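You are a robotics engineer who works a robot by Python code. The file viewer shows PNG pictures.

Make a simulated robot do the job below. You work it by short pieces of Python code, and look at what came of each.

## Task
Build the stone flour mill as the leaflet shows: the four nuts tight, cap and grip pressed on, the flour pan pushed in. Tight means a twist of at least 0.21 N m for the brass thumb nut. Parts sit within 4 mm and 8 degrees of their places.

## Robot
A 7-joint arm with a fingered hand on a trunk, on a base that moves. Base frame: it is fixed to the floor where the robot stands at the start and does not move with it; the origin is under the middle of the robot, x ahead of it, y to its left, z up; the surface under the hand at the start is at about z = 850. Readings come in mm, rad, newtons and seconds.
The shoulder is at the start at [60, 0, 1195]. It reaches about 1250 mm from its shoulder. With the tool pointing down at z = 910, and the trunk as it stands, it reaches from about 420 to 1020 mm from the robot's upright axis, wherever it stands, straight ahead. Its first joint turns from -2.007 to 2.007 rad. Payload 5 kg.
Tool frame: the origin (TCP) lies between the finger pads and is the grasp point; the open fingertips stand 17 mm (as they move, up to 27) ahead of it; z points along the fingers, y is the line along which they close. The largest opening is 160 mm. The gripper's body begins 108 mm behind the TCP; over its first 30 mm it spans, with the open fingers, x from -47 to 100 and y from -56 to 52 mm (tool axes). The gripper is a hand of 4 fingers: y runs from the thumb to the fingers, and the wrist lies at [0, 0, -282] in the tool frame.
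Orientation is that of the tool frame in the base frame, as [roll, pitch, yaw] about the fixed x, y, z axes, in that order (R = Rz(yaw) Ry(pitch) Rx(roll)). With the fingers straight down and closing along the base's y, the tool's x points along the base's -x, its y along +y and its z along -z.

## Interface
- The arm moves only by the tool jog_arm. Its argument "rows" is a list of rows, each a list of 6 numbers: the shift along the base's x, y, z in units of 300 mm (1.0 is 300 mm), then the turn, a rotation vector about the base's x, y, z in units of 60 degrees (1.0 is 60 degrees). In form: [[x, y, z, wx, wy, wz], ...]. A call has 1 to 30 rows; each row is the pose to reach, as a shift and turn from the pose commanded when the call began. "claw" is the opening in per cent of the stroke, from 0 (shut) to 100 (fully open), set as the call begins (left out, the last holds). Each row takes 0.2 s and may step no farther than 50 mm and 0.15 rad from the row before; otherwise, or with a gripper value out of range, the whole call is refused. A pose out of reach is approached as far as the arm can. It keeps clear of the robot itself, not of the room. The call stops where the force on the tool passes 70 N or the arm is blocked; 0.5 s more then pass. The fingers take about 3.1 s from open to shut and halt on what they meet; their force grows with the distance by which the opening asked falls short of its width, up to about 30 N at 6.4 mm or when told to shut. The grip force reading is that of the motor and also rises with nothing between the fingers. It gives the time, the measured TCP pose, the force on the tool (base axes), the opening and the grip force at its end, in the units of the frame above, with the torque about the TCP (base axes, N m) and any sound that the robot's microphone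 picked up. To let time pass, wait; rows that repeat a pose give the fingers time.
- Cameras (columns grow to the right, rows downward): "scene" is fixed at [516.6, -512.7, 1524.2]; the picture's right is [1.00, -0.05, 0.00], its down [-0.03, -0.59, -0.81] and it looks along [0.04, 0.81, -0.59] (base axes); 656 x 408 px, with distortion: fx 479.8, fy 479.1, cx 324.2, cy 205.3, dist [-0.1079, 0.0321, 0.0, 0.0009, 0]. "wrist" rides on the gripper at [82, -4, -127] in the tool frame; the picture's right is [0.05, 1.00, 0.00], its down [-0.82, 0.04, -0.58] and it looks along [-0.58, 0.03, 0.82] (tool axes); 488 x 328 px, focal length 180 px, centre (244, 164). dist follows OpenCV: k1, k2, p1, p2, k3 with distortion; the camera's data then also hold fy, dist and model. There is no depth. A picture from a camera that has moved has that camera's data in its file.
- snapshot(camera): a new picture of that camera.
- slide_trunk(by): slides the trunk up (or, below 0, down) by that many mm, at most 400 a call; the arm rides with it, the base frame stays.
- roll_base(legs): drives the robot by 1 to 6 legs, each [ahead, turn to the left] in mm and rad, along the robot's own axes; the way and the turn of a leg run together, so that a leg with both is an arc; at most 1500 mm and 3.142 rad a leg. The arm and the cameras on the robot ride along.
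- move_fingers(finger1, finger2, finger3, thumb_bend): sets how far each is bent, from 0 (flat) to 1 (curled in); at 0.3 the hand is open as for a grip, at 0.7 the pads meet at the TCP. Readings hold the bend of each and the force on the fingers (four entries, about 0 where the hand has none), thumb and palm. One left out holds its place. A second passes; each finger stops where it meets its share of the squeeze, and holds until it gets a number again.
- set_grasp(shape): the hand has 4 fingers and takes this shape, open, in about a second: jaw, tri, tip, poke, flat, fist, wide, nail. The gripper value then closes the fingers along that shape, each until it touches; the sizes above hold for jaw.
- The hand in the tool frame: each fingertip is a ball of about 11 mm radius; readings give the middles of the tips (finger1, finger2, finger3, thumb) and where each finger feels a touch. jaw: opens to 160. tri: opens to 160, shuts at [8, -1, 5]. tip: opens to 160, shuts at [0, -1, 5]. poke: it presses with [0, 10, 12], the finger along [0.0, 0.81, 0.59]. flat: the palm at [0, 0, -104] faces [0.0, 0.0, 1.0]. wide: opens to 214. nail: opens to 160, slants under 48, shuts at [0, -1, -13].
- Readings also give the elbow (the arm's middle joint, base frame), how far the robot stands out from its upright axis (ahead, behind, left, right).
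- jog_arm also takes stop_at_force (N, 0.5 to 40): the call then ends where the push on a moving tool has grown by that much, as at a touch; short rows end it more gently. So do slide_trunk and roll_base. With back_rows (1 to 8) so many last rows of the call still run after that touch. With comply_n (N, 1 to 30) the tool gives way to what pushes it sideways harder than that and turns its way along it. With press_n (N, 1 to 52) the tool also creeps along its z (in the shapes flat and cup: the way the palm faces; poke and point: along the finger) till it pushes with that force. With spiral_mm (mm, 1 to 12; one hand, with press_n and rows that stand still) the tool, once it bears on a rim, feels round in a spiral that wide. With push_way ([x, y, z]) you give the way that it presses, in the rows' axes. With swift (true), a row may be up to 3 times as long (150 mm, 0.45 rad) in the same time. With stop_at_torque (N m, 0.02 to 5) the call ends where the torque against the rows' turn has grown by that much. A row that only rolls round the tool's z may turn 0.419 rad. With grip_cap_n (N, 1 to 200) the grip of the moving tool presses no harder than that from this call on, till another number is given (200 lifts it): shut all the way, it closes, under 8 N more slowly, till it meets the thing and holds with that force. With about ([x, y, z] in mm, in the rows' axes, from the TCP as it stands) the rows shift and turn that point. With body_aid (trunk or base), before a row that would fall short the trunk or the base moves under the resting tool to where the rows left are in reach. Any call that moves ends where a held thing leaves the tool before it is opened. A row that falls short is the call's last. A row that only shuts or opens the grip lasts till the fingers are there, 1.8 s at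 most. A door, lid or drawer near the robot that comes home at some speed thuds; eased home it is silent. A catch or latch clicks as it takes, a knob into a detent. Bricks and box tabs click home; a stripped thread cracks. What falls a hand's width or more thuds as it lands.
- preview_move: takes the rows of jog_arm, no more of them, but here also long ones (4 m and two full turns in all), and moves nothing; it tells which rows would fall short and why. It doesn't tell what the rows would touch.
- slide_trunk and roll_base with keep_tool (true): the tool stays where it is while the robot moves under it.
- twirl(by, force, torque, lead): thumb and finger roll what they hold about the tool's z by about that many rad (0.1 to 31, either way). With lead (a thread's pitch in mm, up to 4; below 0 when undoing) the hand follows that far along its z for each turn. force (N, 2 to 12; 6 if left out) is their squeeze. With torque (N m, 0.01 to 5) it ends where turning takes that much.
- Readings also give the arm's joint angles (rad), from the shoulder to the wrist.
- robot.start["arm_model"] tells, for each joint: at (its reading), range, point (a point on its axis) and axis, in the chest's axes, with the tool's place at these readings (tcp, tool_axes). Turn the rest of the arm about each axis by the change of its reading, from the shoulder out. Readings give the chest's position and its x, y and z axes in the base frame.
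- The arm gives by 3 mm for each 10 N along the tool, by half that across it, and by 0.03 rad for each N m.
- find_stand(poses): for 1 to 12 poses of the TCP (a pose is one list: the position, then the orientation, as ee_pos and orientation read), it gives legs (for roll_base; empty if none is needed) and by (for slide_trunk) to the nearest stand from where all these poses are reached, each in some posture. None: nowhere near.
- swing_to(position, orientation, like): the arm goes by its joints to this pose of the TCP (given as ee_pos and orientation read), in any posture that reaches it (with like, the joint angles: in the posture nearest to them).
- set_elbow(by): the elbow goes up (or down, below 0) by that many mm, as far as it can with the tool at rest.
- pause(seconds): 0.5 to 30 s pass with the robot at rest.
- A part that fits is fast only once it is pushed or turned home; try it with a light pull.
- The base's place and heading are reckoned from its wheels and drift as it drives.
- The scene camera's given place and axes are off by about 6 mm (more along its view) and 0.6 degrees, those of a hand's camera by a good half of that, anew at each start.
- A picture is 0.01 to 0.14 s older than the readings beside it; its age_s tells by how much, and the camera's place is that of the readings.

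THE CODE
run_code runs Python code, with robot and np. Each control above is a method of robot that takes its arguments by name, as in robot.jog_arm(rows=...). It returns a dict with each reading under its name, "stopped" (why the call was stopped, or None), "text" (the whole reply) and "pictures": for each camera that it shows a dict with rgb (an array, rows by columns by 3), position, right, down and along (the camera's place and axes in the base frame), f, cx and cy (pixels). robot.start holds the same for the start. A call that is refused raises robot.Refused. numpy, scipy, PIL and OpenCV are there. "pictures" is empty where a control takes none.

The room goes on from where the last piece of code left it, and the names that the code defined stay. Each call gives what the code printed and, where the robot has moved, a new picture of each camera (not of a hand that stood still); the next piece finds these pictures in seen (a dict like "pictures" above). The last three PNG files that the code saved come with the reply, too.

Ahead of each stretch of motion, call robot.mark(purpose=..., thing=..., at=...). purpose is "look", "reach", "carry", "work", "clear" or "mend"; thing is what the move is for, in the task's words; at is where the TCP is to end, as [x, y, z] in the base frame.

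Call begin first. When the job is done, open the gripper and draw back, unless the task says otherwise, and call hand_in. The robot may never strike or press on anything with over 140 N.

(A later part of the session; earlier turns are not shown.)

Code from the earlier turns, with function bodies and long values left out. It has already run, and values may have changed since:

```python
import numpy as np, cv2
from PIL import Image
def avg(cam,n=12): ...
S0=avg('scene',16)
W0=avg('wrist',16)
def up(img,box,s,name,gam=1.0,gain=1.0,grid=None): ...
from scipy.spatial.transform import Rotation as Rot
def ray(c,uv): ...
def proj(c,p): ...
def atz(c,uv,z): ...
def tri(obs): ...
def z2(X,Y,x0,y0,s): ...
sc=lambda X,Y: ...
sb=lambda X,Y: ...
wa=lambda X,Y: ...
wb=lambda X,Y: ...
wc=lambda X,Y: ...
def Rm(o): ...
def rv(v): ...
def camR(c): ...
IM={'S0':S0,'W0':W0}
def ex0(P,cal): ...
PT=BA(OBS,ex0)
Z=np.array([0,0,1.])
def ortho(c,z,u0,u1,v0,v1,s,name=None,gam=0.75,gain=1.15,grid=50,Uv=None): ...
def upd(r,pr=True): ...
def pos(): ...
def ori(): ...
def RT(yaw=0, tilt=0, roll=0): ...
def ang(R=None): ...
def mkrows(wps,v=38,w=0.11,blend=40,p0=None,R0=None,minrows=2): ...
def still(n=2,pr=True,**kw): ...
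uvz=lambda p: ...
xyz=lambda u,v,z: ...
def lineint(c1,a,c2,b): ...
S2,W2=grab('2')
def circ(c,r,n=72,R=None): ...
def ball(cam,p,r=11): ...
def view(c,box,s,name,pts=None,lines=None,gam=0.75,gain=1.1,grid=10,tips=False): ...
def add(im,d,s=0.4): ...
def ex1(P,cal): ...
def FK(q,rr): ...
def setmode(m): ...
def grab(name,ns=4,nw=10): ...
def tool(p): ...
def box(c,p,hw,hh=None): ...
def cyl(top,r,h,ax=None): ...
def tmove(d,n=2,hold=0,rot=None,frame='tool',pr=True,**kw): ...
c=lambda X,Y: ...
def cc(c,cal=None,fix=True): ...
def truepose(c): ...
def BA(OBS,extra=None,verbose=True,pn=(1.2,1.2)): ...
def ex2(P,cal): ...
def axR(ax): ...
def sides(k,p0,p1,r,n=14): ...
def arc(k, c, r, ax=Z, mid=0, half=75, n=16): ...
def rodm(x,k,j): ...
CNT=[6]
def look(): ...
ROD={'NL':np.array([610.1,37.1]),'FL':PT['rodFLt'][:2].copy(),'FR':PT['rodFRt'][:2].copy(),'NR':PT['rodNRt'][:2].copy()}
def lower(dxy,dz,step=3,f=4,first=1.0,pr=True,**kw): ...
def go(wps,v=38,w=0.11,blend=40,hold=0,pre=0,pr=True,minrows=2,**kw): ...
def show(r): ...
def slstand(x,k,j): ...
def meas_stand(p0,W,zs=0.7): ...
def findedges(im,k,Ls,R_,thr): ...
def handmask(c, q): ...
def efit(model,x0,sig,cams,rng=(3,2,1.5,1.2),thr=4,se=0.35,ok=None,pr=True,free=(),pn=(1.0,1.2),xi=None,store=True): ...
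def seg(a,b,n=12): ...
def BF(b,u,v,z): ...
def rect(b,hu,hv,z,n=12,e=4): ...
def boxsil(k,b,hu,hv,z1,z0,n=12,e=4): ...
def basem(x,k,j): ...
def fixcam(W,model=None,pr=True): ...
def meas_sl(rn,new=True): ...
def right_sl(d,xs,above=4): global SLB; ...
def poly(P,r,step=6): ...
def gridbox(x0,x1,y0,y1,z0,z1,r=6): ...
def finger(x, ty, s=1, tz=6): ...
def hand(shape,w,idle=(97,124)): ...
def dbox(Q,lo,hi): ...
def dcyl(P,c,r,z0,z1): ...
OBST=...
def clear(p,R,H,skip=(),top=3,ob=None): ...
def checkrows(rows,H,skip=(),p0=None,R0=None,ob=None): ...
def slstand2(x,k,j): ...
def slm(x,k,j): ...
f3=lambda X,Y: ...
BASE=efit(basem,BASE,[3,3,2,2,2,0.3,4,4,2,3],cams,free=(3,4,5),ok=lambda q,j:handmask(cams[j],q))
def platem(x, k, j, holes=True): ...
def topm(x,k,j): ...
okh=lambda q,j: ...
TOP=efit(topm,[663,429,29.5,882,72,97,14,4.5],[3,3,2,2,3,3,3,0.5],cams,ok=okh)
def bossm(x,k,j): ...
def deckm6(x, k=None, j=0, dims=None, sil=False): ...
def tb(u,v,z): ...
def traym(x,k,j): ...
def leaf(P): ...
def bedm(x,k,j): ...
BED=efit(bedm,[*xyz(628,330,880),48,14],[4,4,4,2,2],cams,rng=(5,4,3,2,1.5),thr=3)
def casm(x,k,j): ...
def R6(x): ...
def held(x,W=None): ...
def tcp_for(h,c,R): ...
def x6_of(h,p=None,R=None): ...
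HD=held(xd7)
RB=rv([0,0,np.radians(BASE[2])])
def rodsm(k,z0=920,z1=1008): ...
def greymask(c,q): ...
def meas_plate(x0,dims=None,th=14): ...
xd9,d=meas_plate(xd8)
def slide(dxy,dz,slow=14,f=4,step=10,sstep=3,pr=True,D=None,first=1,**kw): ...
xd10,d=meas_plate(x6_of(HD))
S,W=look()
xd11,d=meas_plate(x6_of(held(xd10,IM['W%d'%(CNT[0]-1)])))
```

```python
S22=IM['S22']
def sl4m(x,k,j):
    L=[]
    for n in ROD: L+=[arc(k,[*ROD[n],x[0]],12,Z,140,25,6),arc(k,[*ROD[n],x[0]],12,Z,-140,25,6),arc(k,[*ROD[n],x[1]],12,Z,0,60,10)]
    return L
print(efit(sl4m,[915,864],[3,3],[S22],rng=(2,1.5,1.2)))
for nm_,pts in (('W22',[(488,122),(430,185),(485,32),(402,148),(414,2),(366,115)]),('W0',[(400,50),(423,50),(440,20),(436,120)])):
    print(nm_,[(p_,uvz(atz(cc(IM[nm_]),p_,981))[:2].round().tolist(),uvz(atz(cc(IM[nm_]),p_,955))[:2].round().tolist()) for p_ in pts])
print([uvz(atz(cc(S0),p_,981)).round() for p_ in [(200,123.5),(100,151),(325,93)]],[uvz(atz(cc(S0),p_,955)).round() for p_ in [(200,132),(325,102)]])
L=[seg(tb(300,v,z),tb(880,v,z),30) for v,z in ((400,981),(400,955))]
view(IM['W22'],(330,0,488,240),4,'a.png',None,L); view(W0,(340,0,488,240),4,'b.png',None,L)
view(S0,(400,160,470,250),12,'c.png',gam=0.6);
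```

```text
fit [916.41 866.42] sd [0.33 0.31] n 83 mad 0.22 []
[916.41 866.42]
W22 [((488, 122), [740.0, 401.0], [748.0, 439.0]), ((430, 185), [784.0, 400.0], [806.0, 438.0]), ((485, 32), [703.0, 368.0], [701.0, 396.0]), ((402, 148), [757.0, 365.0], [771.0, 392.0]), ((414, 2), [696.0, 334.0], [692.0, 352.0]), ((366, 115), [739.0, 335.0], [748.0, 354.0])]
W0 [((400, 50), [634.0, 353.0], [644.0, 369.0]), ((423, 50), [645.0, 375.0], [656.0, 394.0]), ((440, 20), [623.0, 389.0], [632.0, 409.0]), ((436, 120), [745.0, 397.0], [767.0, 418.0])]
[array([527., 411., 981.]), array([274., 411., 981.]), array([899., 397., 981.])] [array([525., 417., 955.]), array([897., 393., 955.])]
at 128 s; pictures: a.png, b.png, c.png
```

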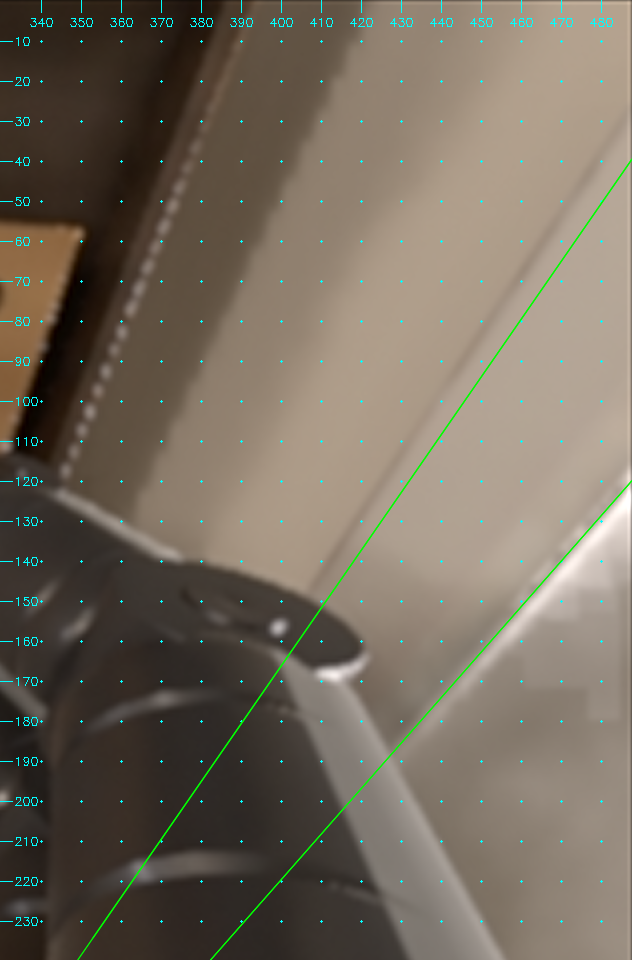

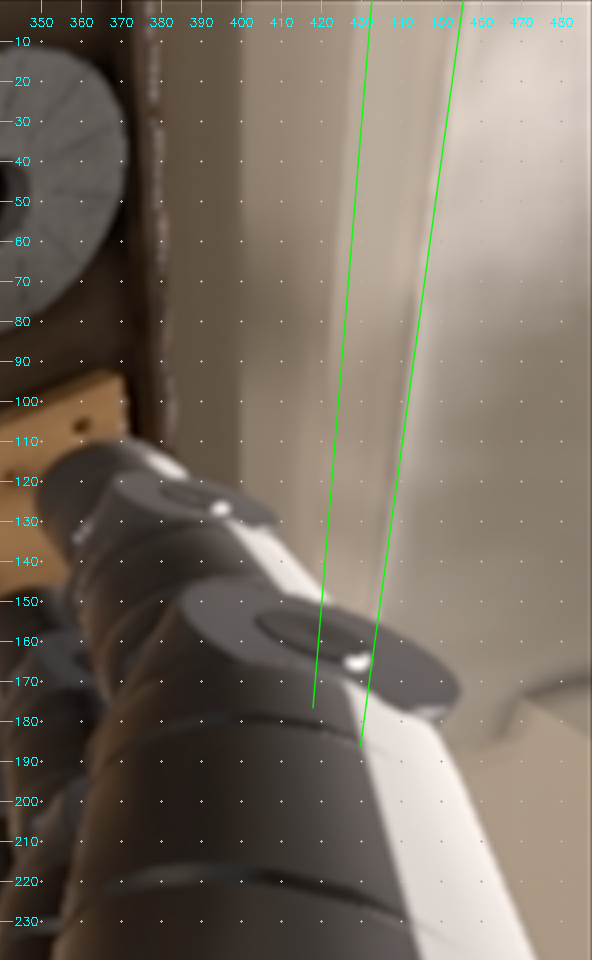

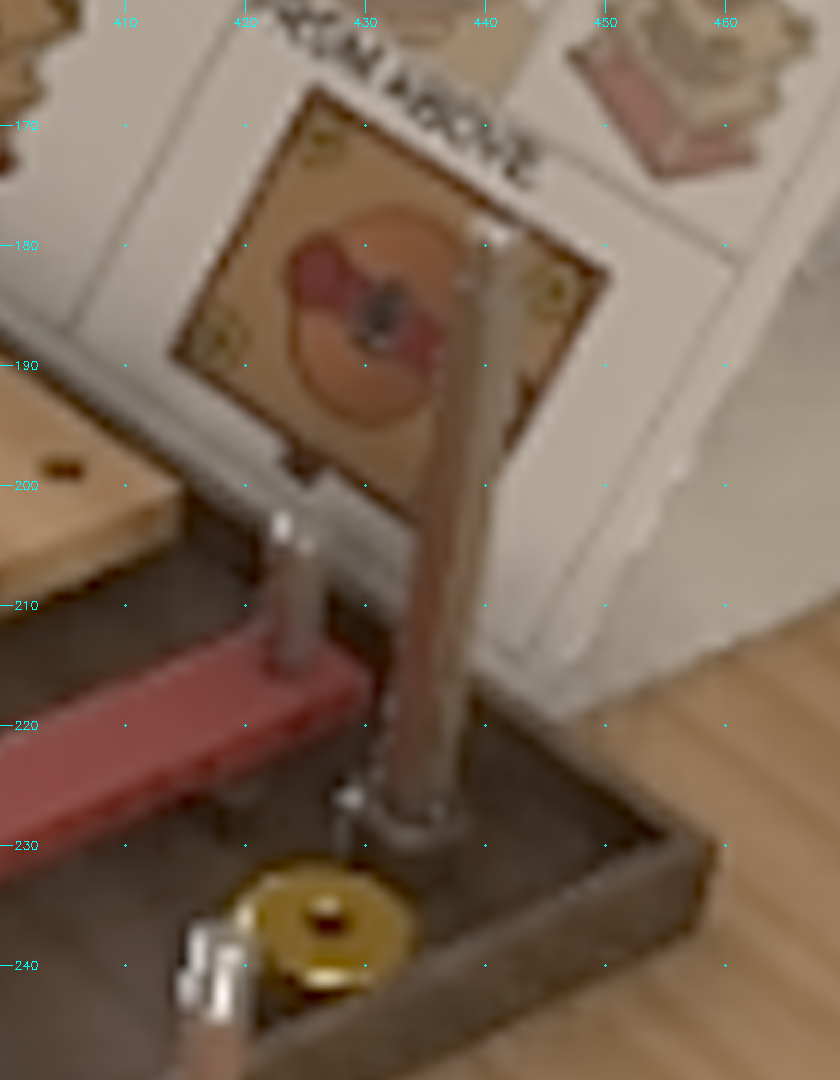

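```python
OBST['sill']=('b',(0,394,950),(900,520,984)); OBST['wall']=('b',(0,410,0),(1200,600,966)); OBST['win']=('b',(0,490,966),(1200,600,2000))
OBST['twL']=('b',(468,380,850),(873,388,874))
ZD=930.4
def obox(b,hu,hv,z0,z1):
    def f(P):
        t=np.radians(b[2]); d=P[:,:2]-np.array(b[:2]); Q=np.c_[d@[np.cos(t),np.sin(t)],d@[-np.sin(t),np.cos(t)],P[:,2]]
        return dbox(Q,(-hu,-hv,z0),(hu,hv,z1))
    return ('f',f)
OBST['top']=obox(TOP,70,96,860,882)
robot.mark(purpose='clear',thing='lower board',at=[698,-3,1060])
p=pos(); R=RT(119.5); tg=BED[:3]+R@[0,1,0]
wps=[(p+Z*140,RT(-58)),(xyz(625,-60,1075),RT(15)),(xyz(630,230,1010),RT(112)),([tg[0],tg[1],960],R),([tg[0],tg[1],915],R)]
rows=mkrows(wps,v=45,w=0.14,blend=[25,80,50,25]); print(len(rows),checkrows(rows,hand('jaw',160),('sNL','sNR','sFL','sFR')),clear([tg[0],tg[1],878],R,hand('jaw',120),top=5)); print(robot.preview_move(rows=rows[:30])['text'])
```

```text
30 [(20.9, 28, 'sill', [-30, 72, -54]), (20.9, 29, 'sill', [-30, 68, -60]), (26.9, 27, 'sill', [-30, 90, -18])] [(0.0, 'tray', [0, 71, 6]), (7.0, 'table', [0, 71, 6]), (8.9, 'twL', [-30, 71, 6]), (12.1, 'bed', [0, -73, 4]), (14.1, 'sill', [-62, -10, -126])]
every row is in reach
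fingertips at the last pose, as now bent (base frame): [[329.0, 531.0, 907.0], [314.0, 557.0, 906.0], [300.0, 583.0, 907.0], [451.0, 635.0, 908.0]]
at 128 s; pictures: scene, wrist
```

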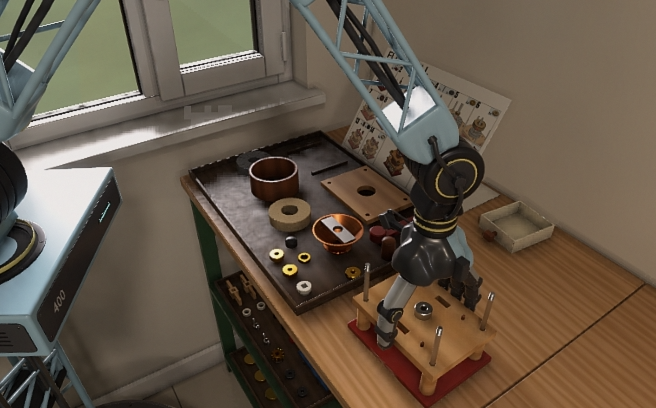

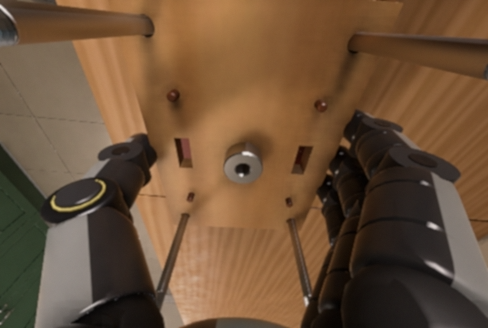

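```python
r=still(2,claw=100,pr=False)
robot.mark(purpose='reach',thing='grey bed stone',at=[386,597,879])
r=go(wps,v=45,w=0.14,blend=[25,80,50,25])
S,W=look(); print(r['joint angles'])
def bed3(x,k,j): return [arc(k,x[:3],48.2,Z,180,110,30),arc(k,x[:3],14.5,Z,0,175,24)]
xb=efit(bed3,BED[:3],[2,2,1],[W],thr=3,ok=None); print(tool(xb))
view(W,(0,0,488,328),3,'a.png',None,bed3(xb,cc(W),0)+cyl(xb,48.2,18.5),grid=50,gam=0.6,tips=True); view(S,(335,225,510,408),5,'b.png',None,deckm6([*BASE[:2],ZD,BASE[2],0,0],cc(S),sil=True)+rodsm(cc(S),935,990));
```

```text
t=136.4 pos [384.6 597.1 910.2] ypr [119.44, 0.17, 0.21] F [0.2, 0.6, 0.1] T [-0.01, 0.01, 0.0] w 159.5 gf 0.0 ff [0.1, 0.0, 0.0, 0.0, 0.0, 0.0] | stop: None
[-0.531, 0.904, 0.77, 1.754, -0.82, 0.843, -1.963]
fit [385.69 596.71 878.88] sd [0.19 0.27 0.4 ] n 54 mad 0.23 []
[ 0.78 -0.87 31.32]
at 136 s; pictures: scene, wrist, a.png, b.png
```

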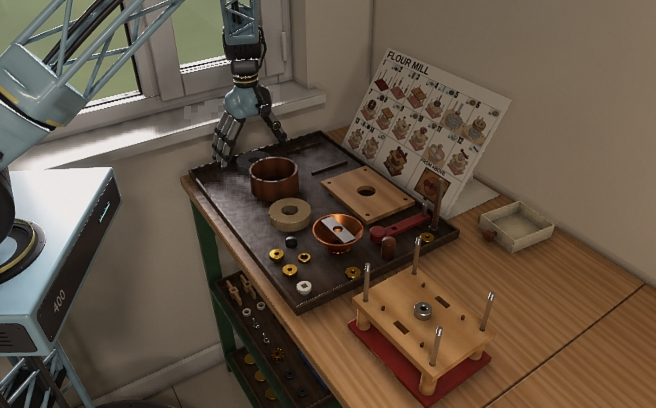

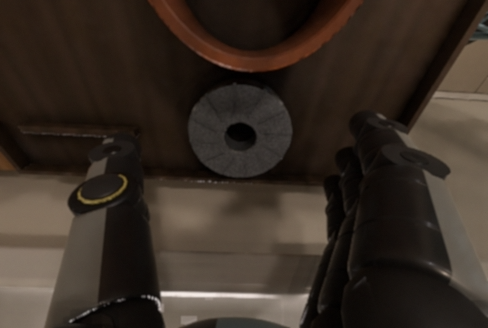

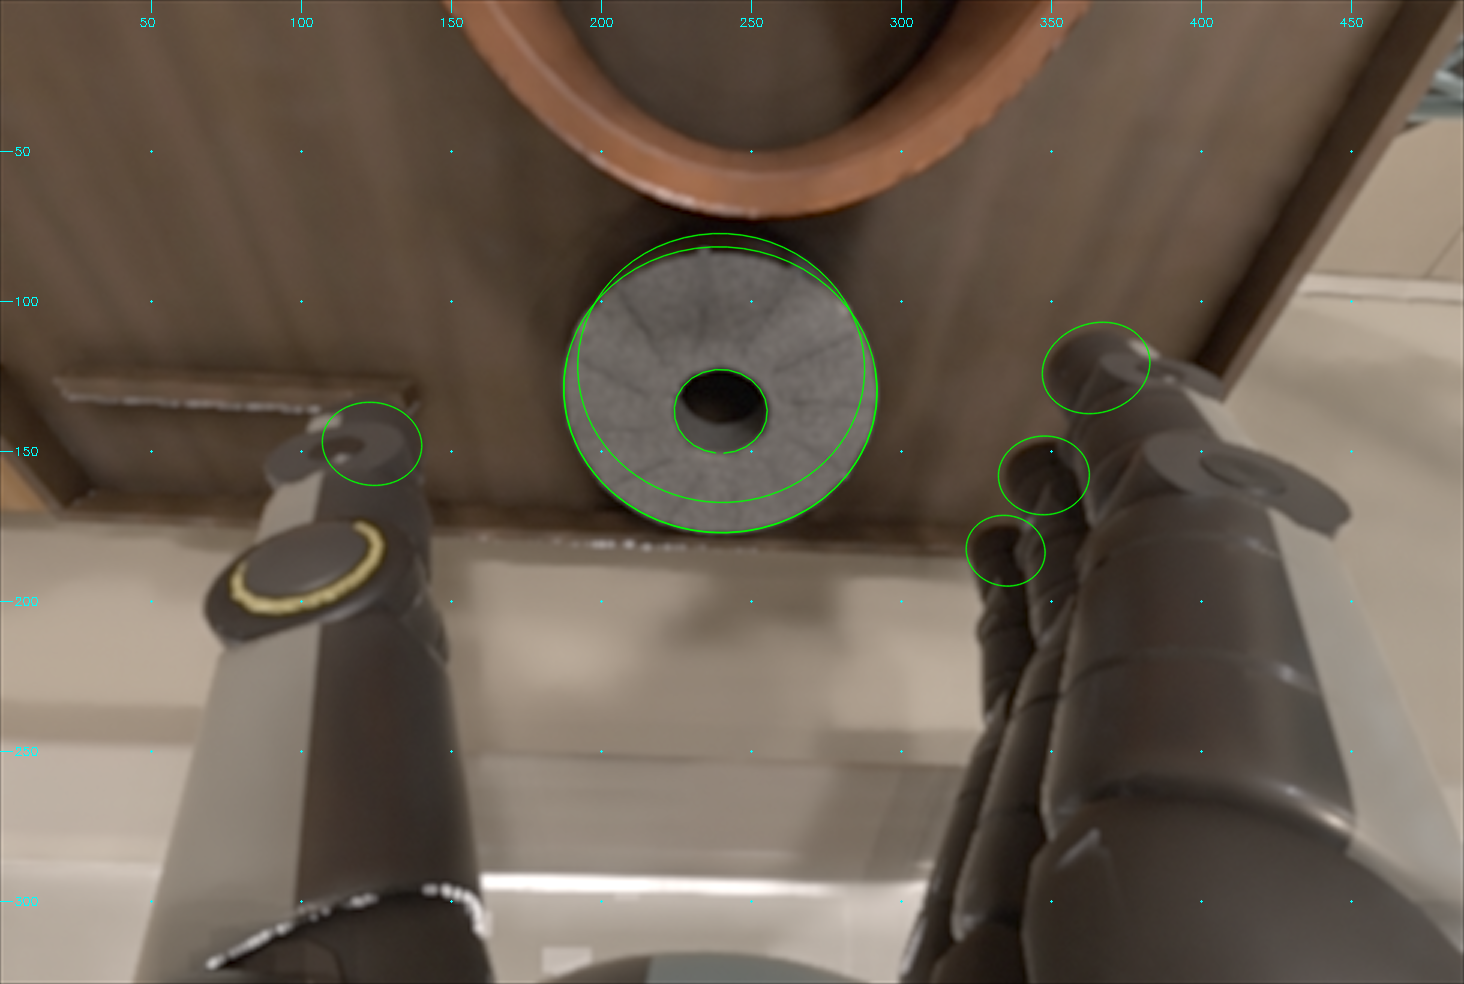

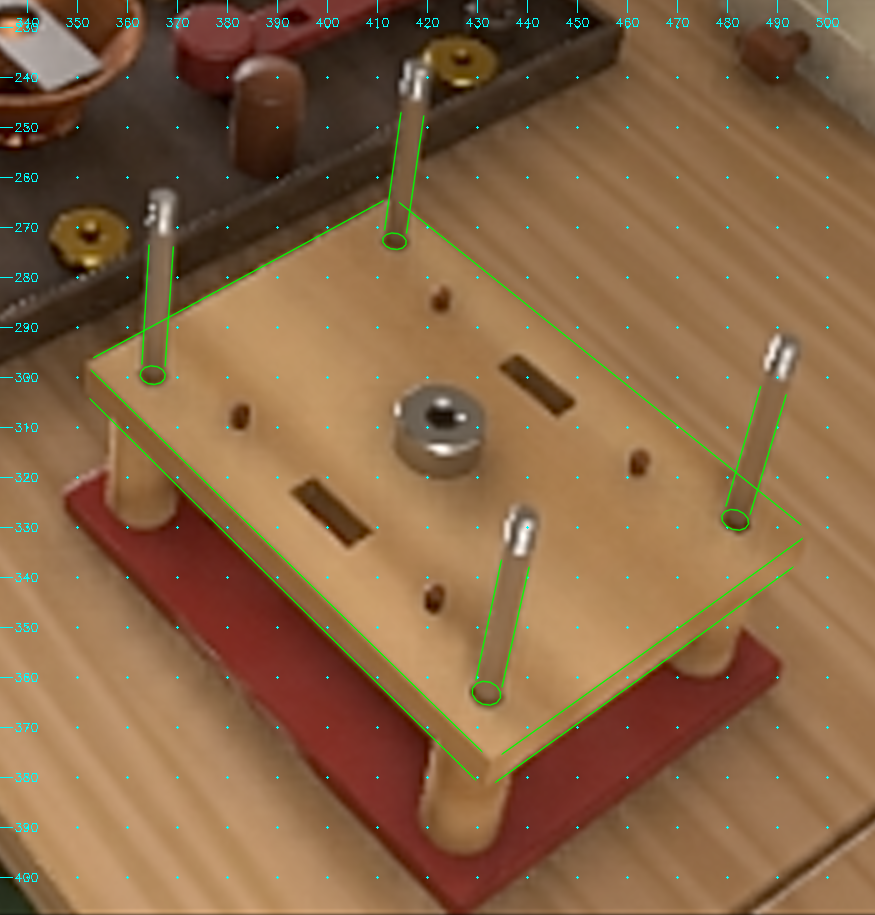

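```python
def inbase(p): 
    d=np.array(p)-[BASE[0],BASE[1],0]; return RB.T@d
print([inbase(atz(cc(S),q,ZD+5)).round(1) for q in (z2(240,416,335,225,5),z2(441,299,335,225,5),z2(639,463,335,225,5),z2(434,599,335,225,5))])
dd=ori()@[0.7,0,0]
r=go([(pos()+[dd[0],dd[1],-24],None)],v=9,claw=71)
r=slide([0,0],11,slow=11,sstep=1.5,f=2)
print(r['fingertips'])
```

```text
[array([-46.3,  43.7, 935.4]), array([ 44.1,  44. , 935.4]), array([ 43.9, -46.5, 935.4]), array([-46.6, -46.7, 935.4])]
t=137.8 pos [384.7 598.7 890.5] ypr [119.44, 0.17, 0.21] F [-0.3, 0.0, 0.2] T [0.02, 0.01, 0.03] w 115.9 gf 11.2 ff [0.0, 0.0, 0.1, 0.0, 0.0, 0.0] | stop: None
t=139.8 pos [384.  600.3 879.2] ypr [119.44, 0.17, 0.21] F [0.5, 0.7, -0.5] T [0.01, 0.01, -0.02] w 113.7 gf 0.0 ff [0.0, 0.1, 0.0, 0.0, 0.0, 0.0] | stop: None
[[29.6, 67.4, 6.9], [0.6, 66.6, 8.1], [-30.3, 66.8, 5.8], [0.6, -70.0, 5.2]]
at 140 s; pictures: scene, wrist
```

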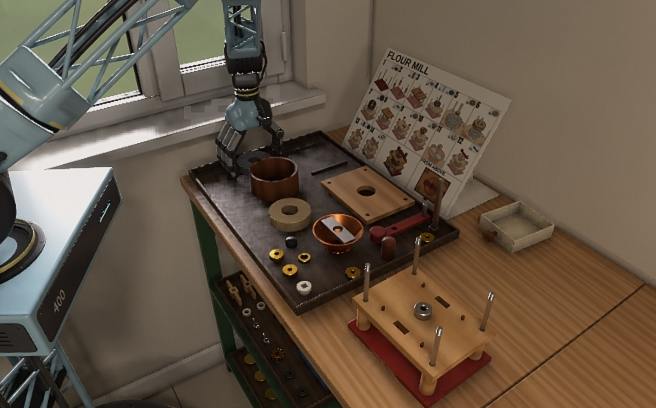

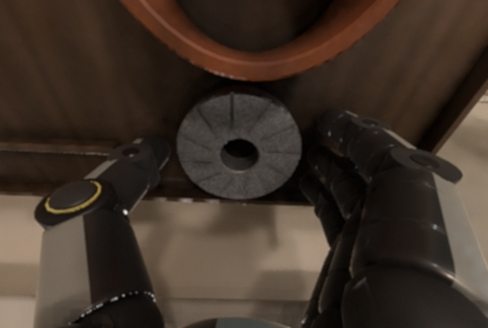

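```python
S,W=look(); xb=efit(bed3,xb,[2,2,1],[W],thr=3); t=tool(xb); print(t)
r=tmove([t[0],t[1]+0.5,0.7],n=1,hold=8,claw=0,grip_cap_n=30); print(r['fingertips'])
assert r['finger forces'][4]>8
robot.mark(purpose='carry',thing='grey bed stone',at=[698,-1,950])
r=tmove(Z*18,n=3,hold=2,frame='base')
S,W=look()
def disc5(x,k,j,r=48.2,rh=14.5):
    ax=np.array([x[3],x[4],100.]); return [arc(k,x[:3],r,ax,0,178,60),arc(k,x[:3],rh,ax,0,175,24)]
xb5=efit(disc5,[*(pos()+ori()@[0,-1,-0.5]),0,0],[2,2,2,2,2],[W],thr=3,rng=(4,3,2,1.5)); print(tool(xb5[:3]))
view(W,(140,70,340,220),6,'a.png',None,disc5(xb5,cc(W),0),gam=0.6,tips=True);
```

```text
fit [386.25 599.46 880.59] sd [0.17 0.24 0.29] n 52 mad 0.25 []
[ 1.84 -1.54 -1.39]
t=142.1 pos [385.5 597.6 878.2] ypr [119.44, 0.17, 0.21] F [-0.24, -0.02, -0.02] T [-0.04, 0.02, -0.04] w 85.3 gf 29.9 ff [4.0, 3.8, 3.7, 0.1, 12.2, 0.1] | stop: None
    {'touch': [[25.8, 39.8, 7.6], [-1.0, 48.3, 6.3], [-26.7, 39.3, 5.4], [-1.4, -48.1, 3.9]]}
[[30.1, 47.4, 6.9], [0.3, 56.3, 6.4], [-30.2, 48.5, 5.9], [1.0, -58.8, 4.4]]
t=143.4 pos [386.4 597.1 896.7] ypr [119.44, 0.17, 0.21] F [-0.06, 0.13, -3.67] T [0.01, 0.02, -0.02] w 83.3 gf 29.5 ff [9.3, 9.4, 9.9, 0.0, 28.6, 0.0] | stop: None
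    {'touch': [[26.7, 38.5, 6.2], [-0.9, 47.6, 6.0], [-26.7, 40.4, 5.6], [-0.4, -48.0, 4.0]]}
fit [386.18 598.74 897.5    0.43   0.09] sd [0.13 0.18 0.32 0.69 0.67] n 70 mad 0.28 []
[-1.54 -0.61 -0.8 ]
at 143 s; pictures: scene, wrist, a.png
```

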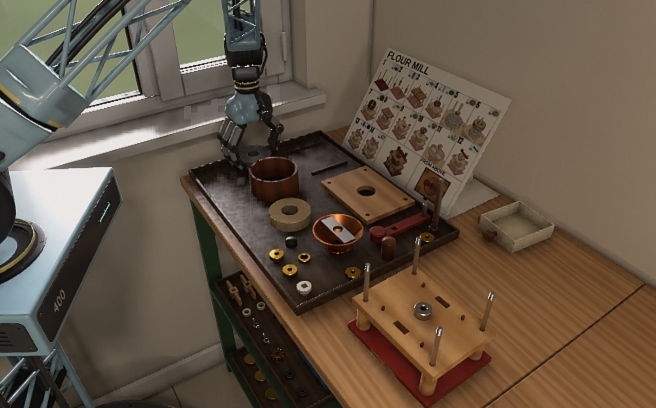

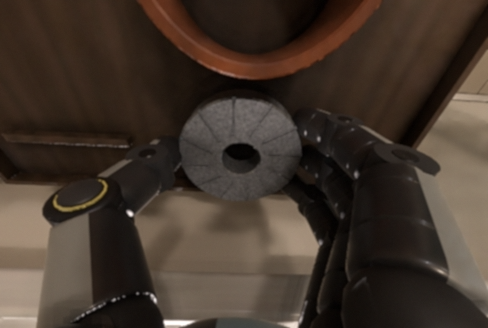

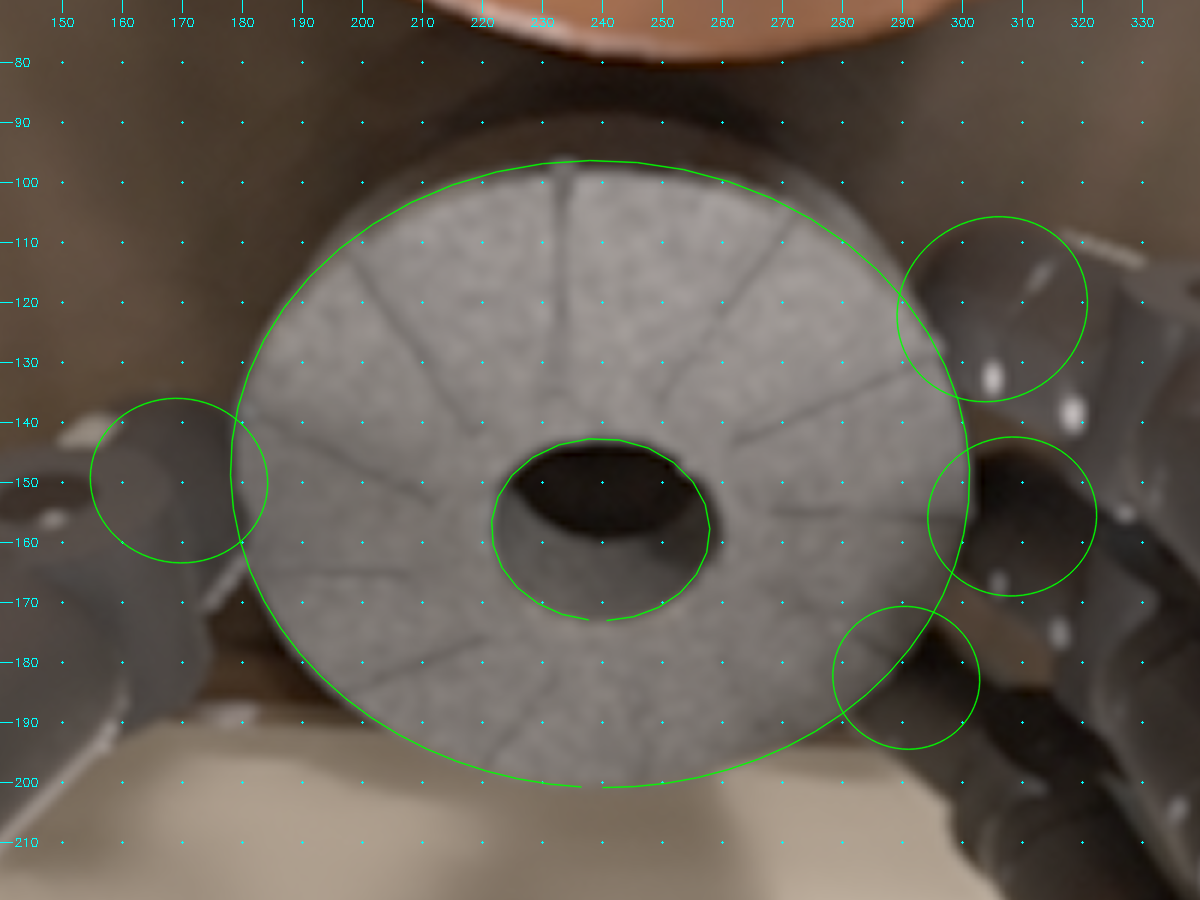

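```python
OBST.pop('bed')
HB=tool(xb5[:3]); R=RT(BASE[2]); tg=np.array([BASE[0],BASE[1],ZD+15+7+18.5])-R@HB
u0,v0,_=uvz(pos())
wps=[(xyz(u0,v0-3,952),None),(xyz(u0-5,v0-110,1010),RT(105)),(xyz(612,-180,1062),RT(45)),([tg[0],tg[1],1058],R),(tg,R)]
Hs=np.vstack([hand('jaw',90),np.array([[x,y,z,4] for x,y in circ([0,0,0],44,24)[:,:2] for z in (3,14)])])
rows=mkrows(wps,v=42,w=0.13,blend=[18,60,60,22]); print(len(rows),checkrows(rows,Hs,('sNL','sNR','sFL','sFR')),clear(tg-Z*22,R,Hs,('sNL','sNR','sFL','sFR')))
r=go(wps,v=42,w=0.13,blend=[18,60,60,22],hold=1)
S,W=look()
def deckref(x,k,j): return deckm6([*BASE[:2],ZD,BASE[2],0,0],k)[:4]+rodsm(k,935,990)
fixcam(W,deckref)
tp,tR=truepose(W)
def bedj(x,k,j):
    ax=np.array([x[3],x[4],100.]); ax/=np.linalg.norm(ax)
    return disc5(x,k,j) if j==0 else [arc(k,x[:3],14.5,ax,0,175,24),arc(k,x[:3]-ax*x[5],48.2,ax,0,80,24),arc(k,x[:3],48.2,ax,0,178,40)]
xb6=efit(bedj,[*(tp+tR@HB),0,0,18.5],[1.5,1.5,1.5,1,1,2],[W,S],thr=3); print(tR.T@(xb6[:3]-tp),'to go',BASE[:2]-xb6[:2])
view(W,(60,0,420,240),4,'a.png',None,bedj(xb6,cc(W),0)+deckref(0,cc(W),0),gam=0.6); view(S,(345,235,505,385),7,'b.png',None,bedj(xb6,cc(S),1));
```

```text
22 [(10.3, 20, 'rNL', [30, 64, -18]), (10.3, 21, 'rNL', [30, 64, -18]), (12.8, 0, 'casing', [44, 0, 14])] [(10.3, 'rNL', [30, 63, -54]), (12.6, 'rFL', [-30, 63, -54]), (33.4, 'rNR', [0, -72, -56])]
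t=148.2 pos [695.1   0.3 969.1] ypr [31.83, 0.17, -0.15] F [0.0, 0.2, -4.5] T [0.0, 0.0, 0.01] w 82.9 gf 29.4 ff [9.5, 9.2, 10.6, 0.0, 28.1, 0.0] | stop: None
    {'touch': [[27.5, 38.8, 5.7], [-0.6, 48.0, 5.8], [-26.6, 40.9, 5.9], [-0.4, -47.6, 3.8]]}
fit [0.] sd [1.] n 79 mad 0.26 [[-0.12, 0.14, 0.65]]
fit [696.05   1.18 970.64   0.96   0.72  18.9 ] sd [0.12 0.13 0.23 0.47 0.44 0.43] n 152 mad 0.23 []
[-1.3   0.07 -0.89] to go [ 2.42 -1.91]
at 148 s; pictures: scene, wrist, a.png, b.png
```

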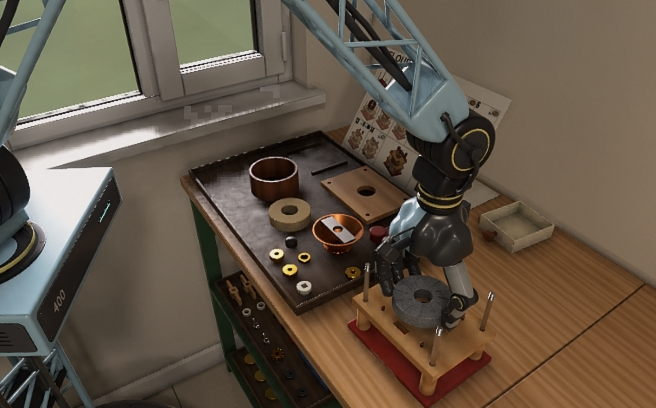

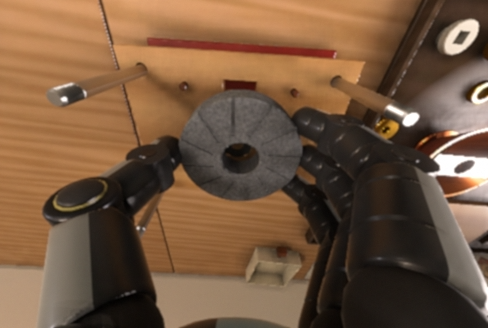

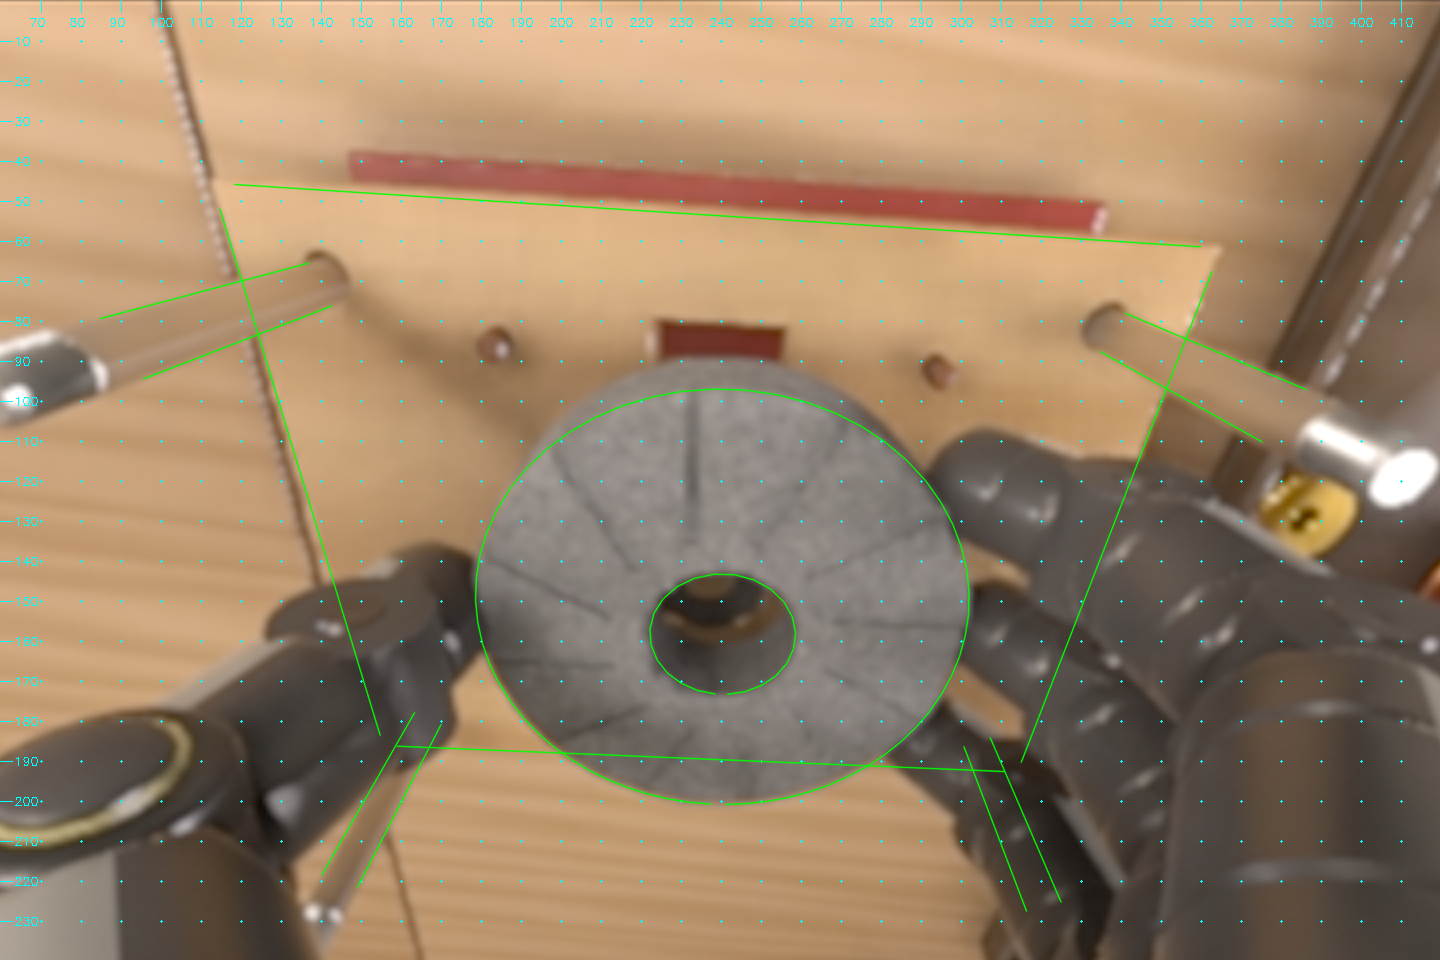

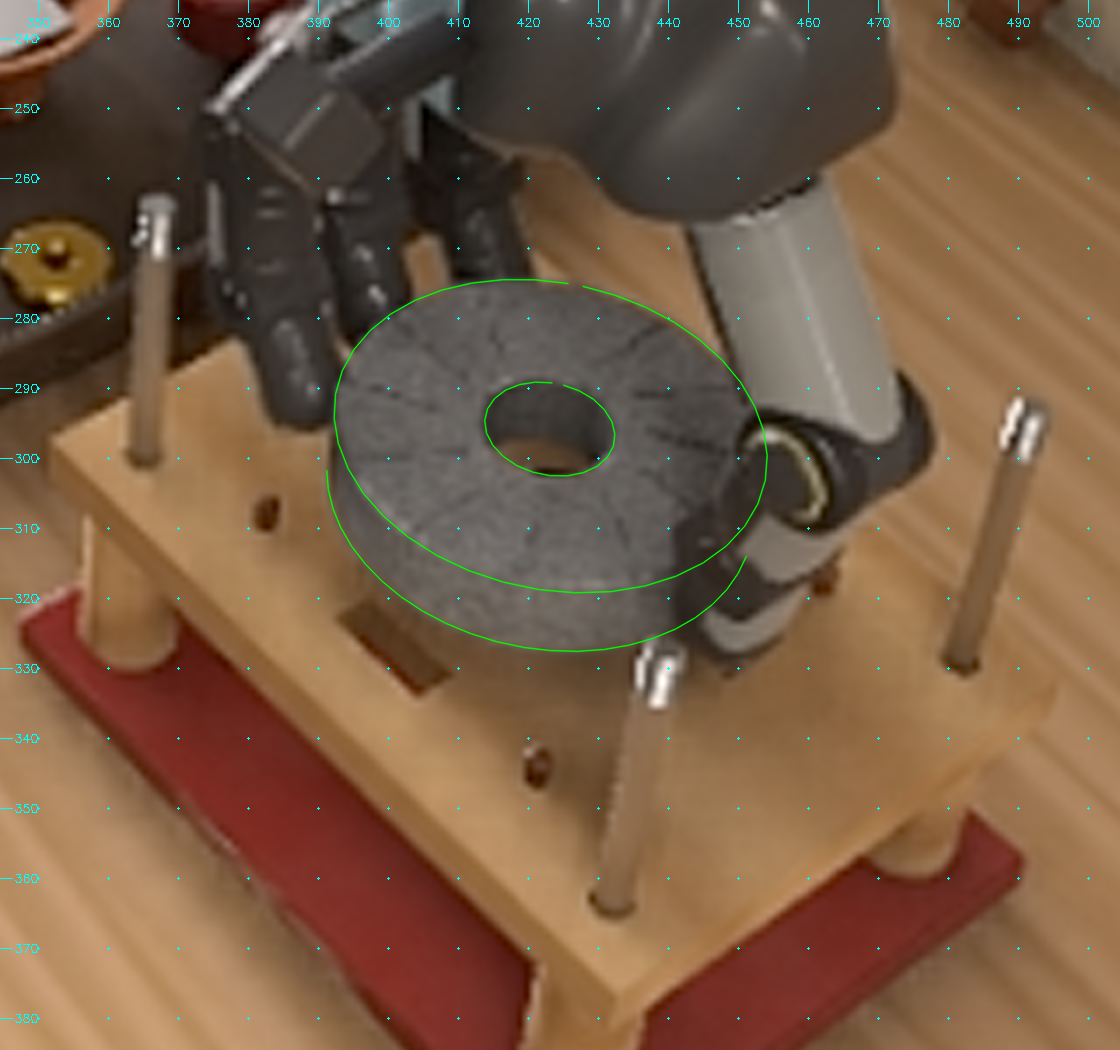

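```python
d=BASE[:2]-xb6[:2]
r=slide(d,24,slow=24,sstep=2,first=1.5,f=5)
S,W=look(); fixcam(W,deckref); tp,tR=truepose(W)
xb7=efit(bedj,[*(tp+tR@HB),0,0,18.8],[1.5,1.5,1.5,1,1,0.5],[W,S],thr=3); print(tR.T@(xb7[:3]-tp),'to go',BASE[:2]-xb7[:2],'bottom',xb7[2]-18.8-ZD)
view(W,(170,90,310,210),6,'a.png',None,bedj(xb7,cc(W),0),gam=0.6);
```

```text
t=151.2 pos [698.9  -1.9 950. ] ypr [31.89, 0.06, -0.03] F [-1.1, 0.2, -1.5] T [0.11, 0.02, 0.0] w 82.4 gf 29.5 ff [10.4, 9.9, 11.2, 0.0, 28.6, 0.0] | stop: stopped in row 13: the force on the tool changed by as much as was asked; the commanded pose now lies on the row's line, as far along as the tool got
    {'touch': [[27.8, 38.4, 5.6], [-0.7, 48.8, 6.5], [-27.4, 41.2, 6.1], [-1.4, -47.2, 4.3]]}
fit [0.] sd [1.] n 99 mad 0.29 [[-0.23, -0.14, 0.15]]
fit [699.95  -1.52 951.56   1.02  -0.06  19.2 ] sd [0.11 0.12 0.22 0.46 0.44 0.35] n 157 mad 0.23 []
[-1.36 -0.23 -1.42] to go [-1.48  0.79] bottom 2.3626812675320252
at 151 s; pictures: scene, wrist, a.png
```

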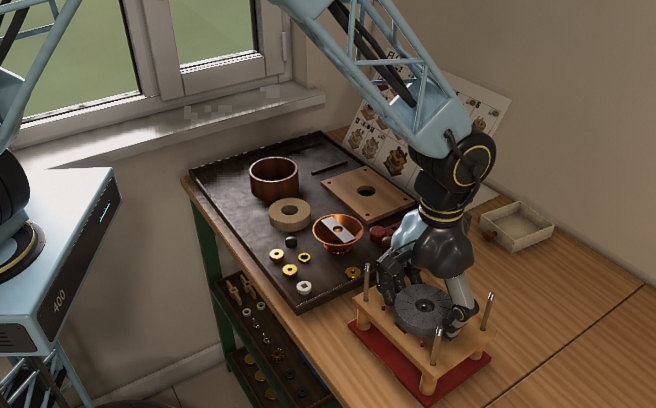

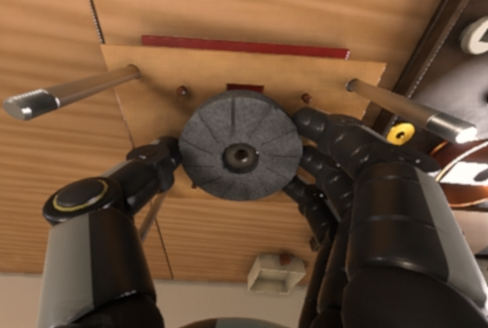

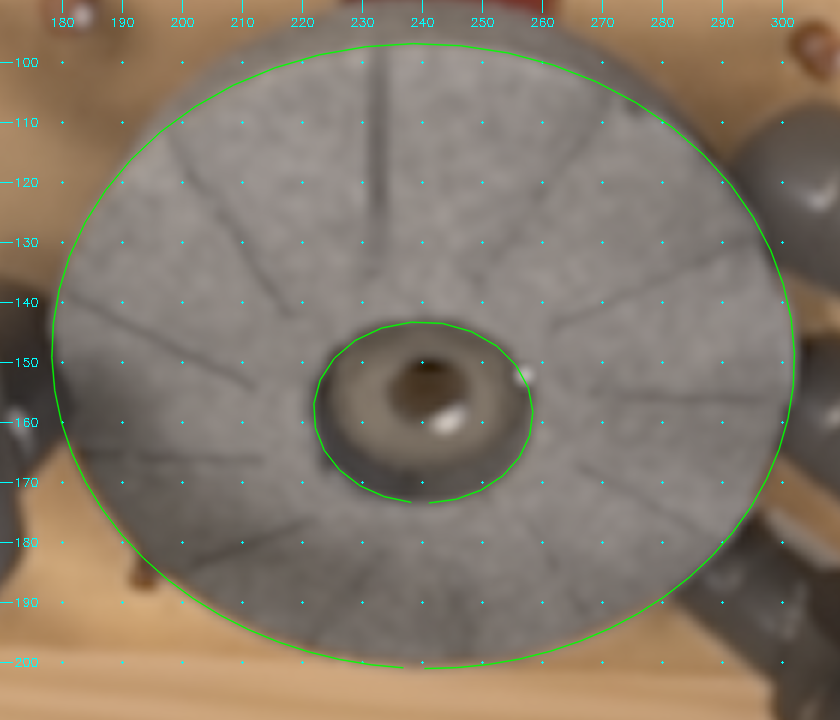

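```python
robot.mark(purpose='clear',thing='grey bed stone',at=[699,-2,1055])
p=pos(); sp=PT['spindle']; print(uvz(sp))
r=tmove([0,0,1.5],n=2,frame='base',claw=70,pr=False)
robot.mark(purpose='reach',thing='steel spindle',at=[795,294,990])
R=RT(29.5); r=go([(p+Z*108,None),([sp[0]-8,sp[1]-25,1060],R),([sp[0],sp[1],1035],R)],v=42,blend=[25,25],claw=100)
r=upd(robot.set_grasp(shape='tip'))
S,W=look()
view(W,(0,0,488,328),3,'a.png',None,None,grid=50,tips=True); view(S,(345,235,505,400),6,'b.png',None,deckref(0,cc(S),0)+cyl([*BASE[:2],ZD+20],48.2,20)+[circ([*BASE[:2],ZD+20],14.5)]);
```

```text
[ 836.17 -135.91  997.54]
t=156.1 pos [ 795.6  292.4 1036.6] ypr [29.37, -0.06, -0.21] F [0.3, -0.3, 0.1] T [0.0, -0.05, 0.05] w 159.8 gf 0.1 ff [0.1, 0.0, 0.0, 0.1, 0.1, 0.0] | stop: None
t=157.0 pos [ 795.4  292.1 1036.9] ypr [29.37, -0.11, -0.21] F [0.4, 0.1, 0.3] T [-0.01, 0.0, 0.04] w 159.8 gf 0.0 ff [0.0, 0.0, 0.0, 0.0, 0.1, 0.0] | stop: None
at 157 s; pictures: scene, wrist, a.png, b.png
```

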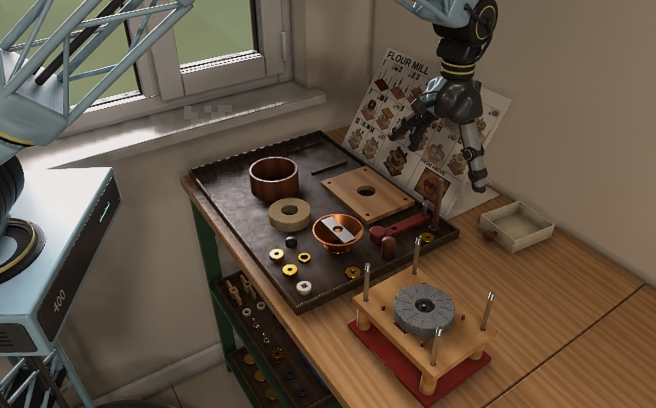

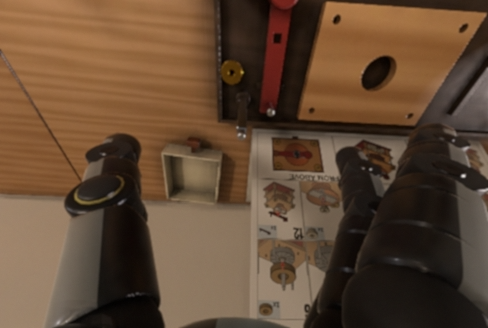

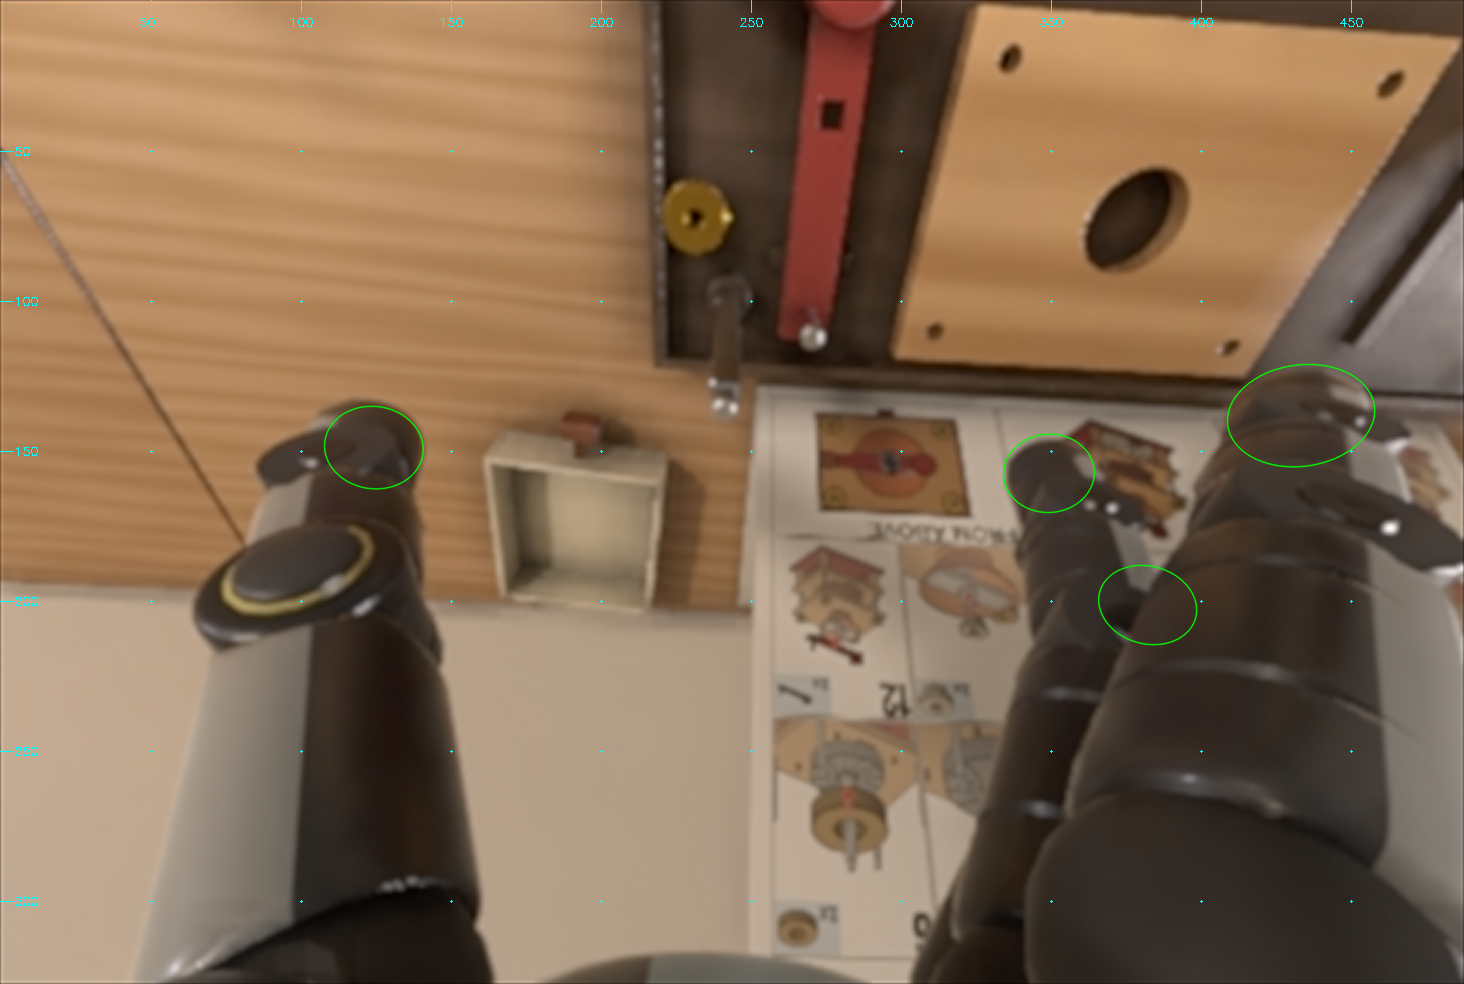

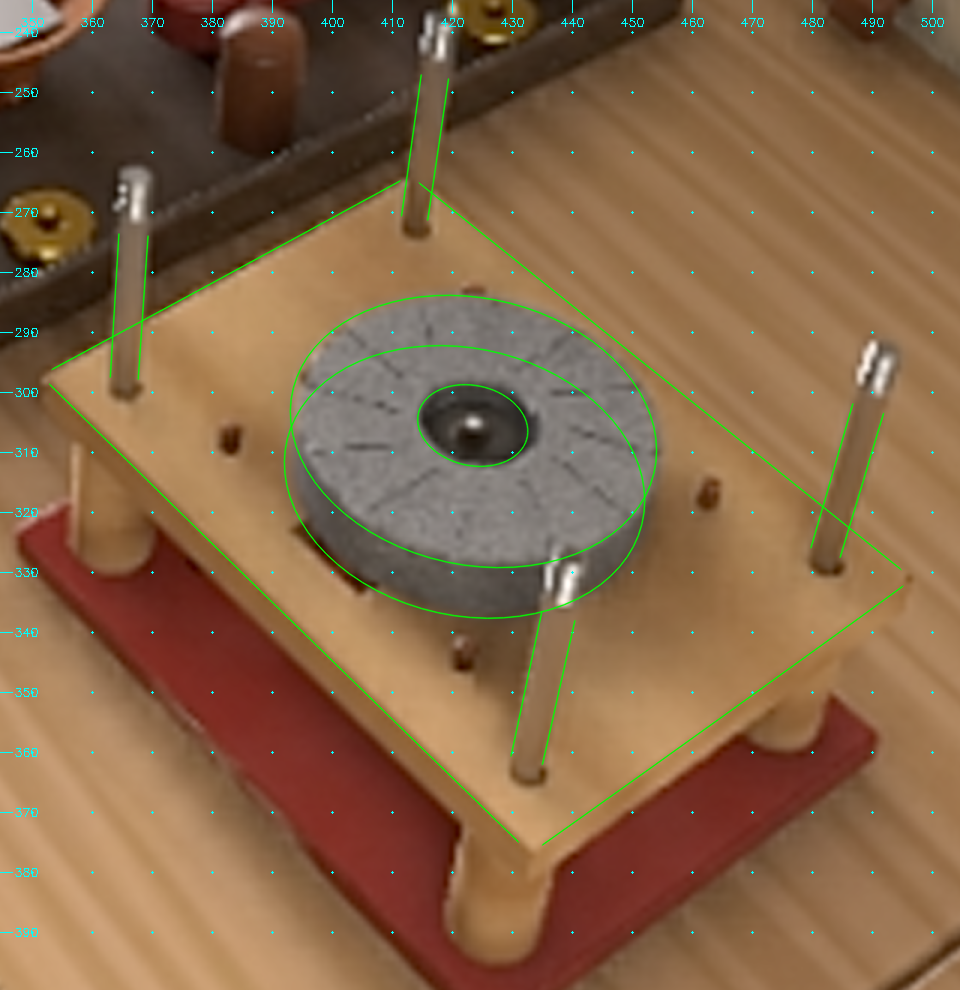

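```python
WSP=avg('wrist',30); WSP.update({k:W[k] for k in('tcp','R','tips','dp')}); IM['W%d'%CNT[0]]=W=WSP
view(W,(215,55,295,150),13,'a.png',gam=0.55,grid=10)
o=view(W,(245,125,355,325),7,None,gam=0.9,gain=1.2,grid=None); Image.fromarray(o[::-1,::-1]).save('b.png')
Image.fromarray(np.hstack([view(W2,(0,200,90,300),7,None,gam=0.6),view(W0,(150,190,210,270),8.75,None,gam=0.6)])).save('c.png')
```

```text
at 157 s; pictures: a.png, b.png, c.png
```

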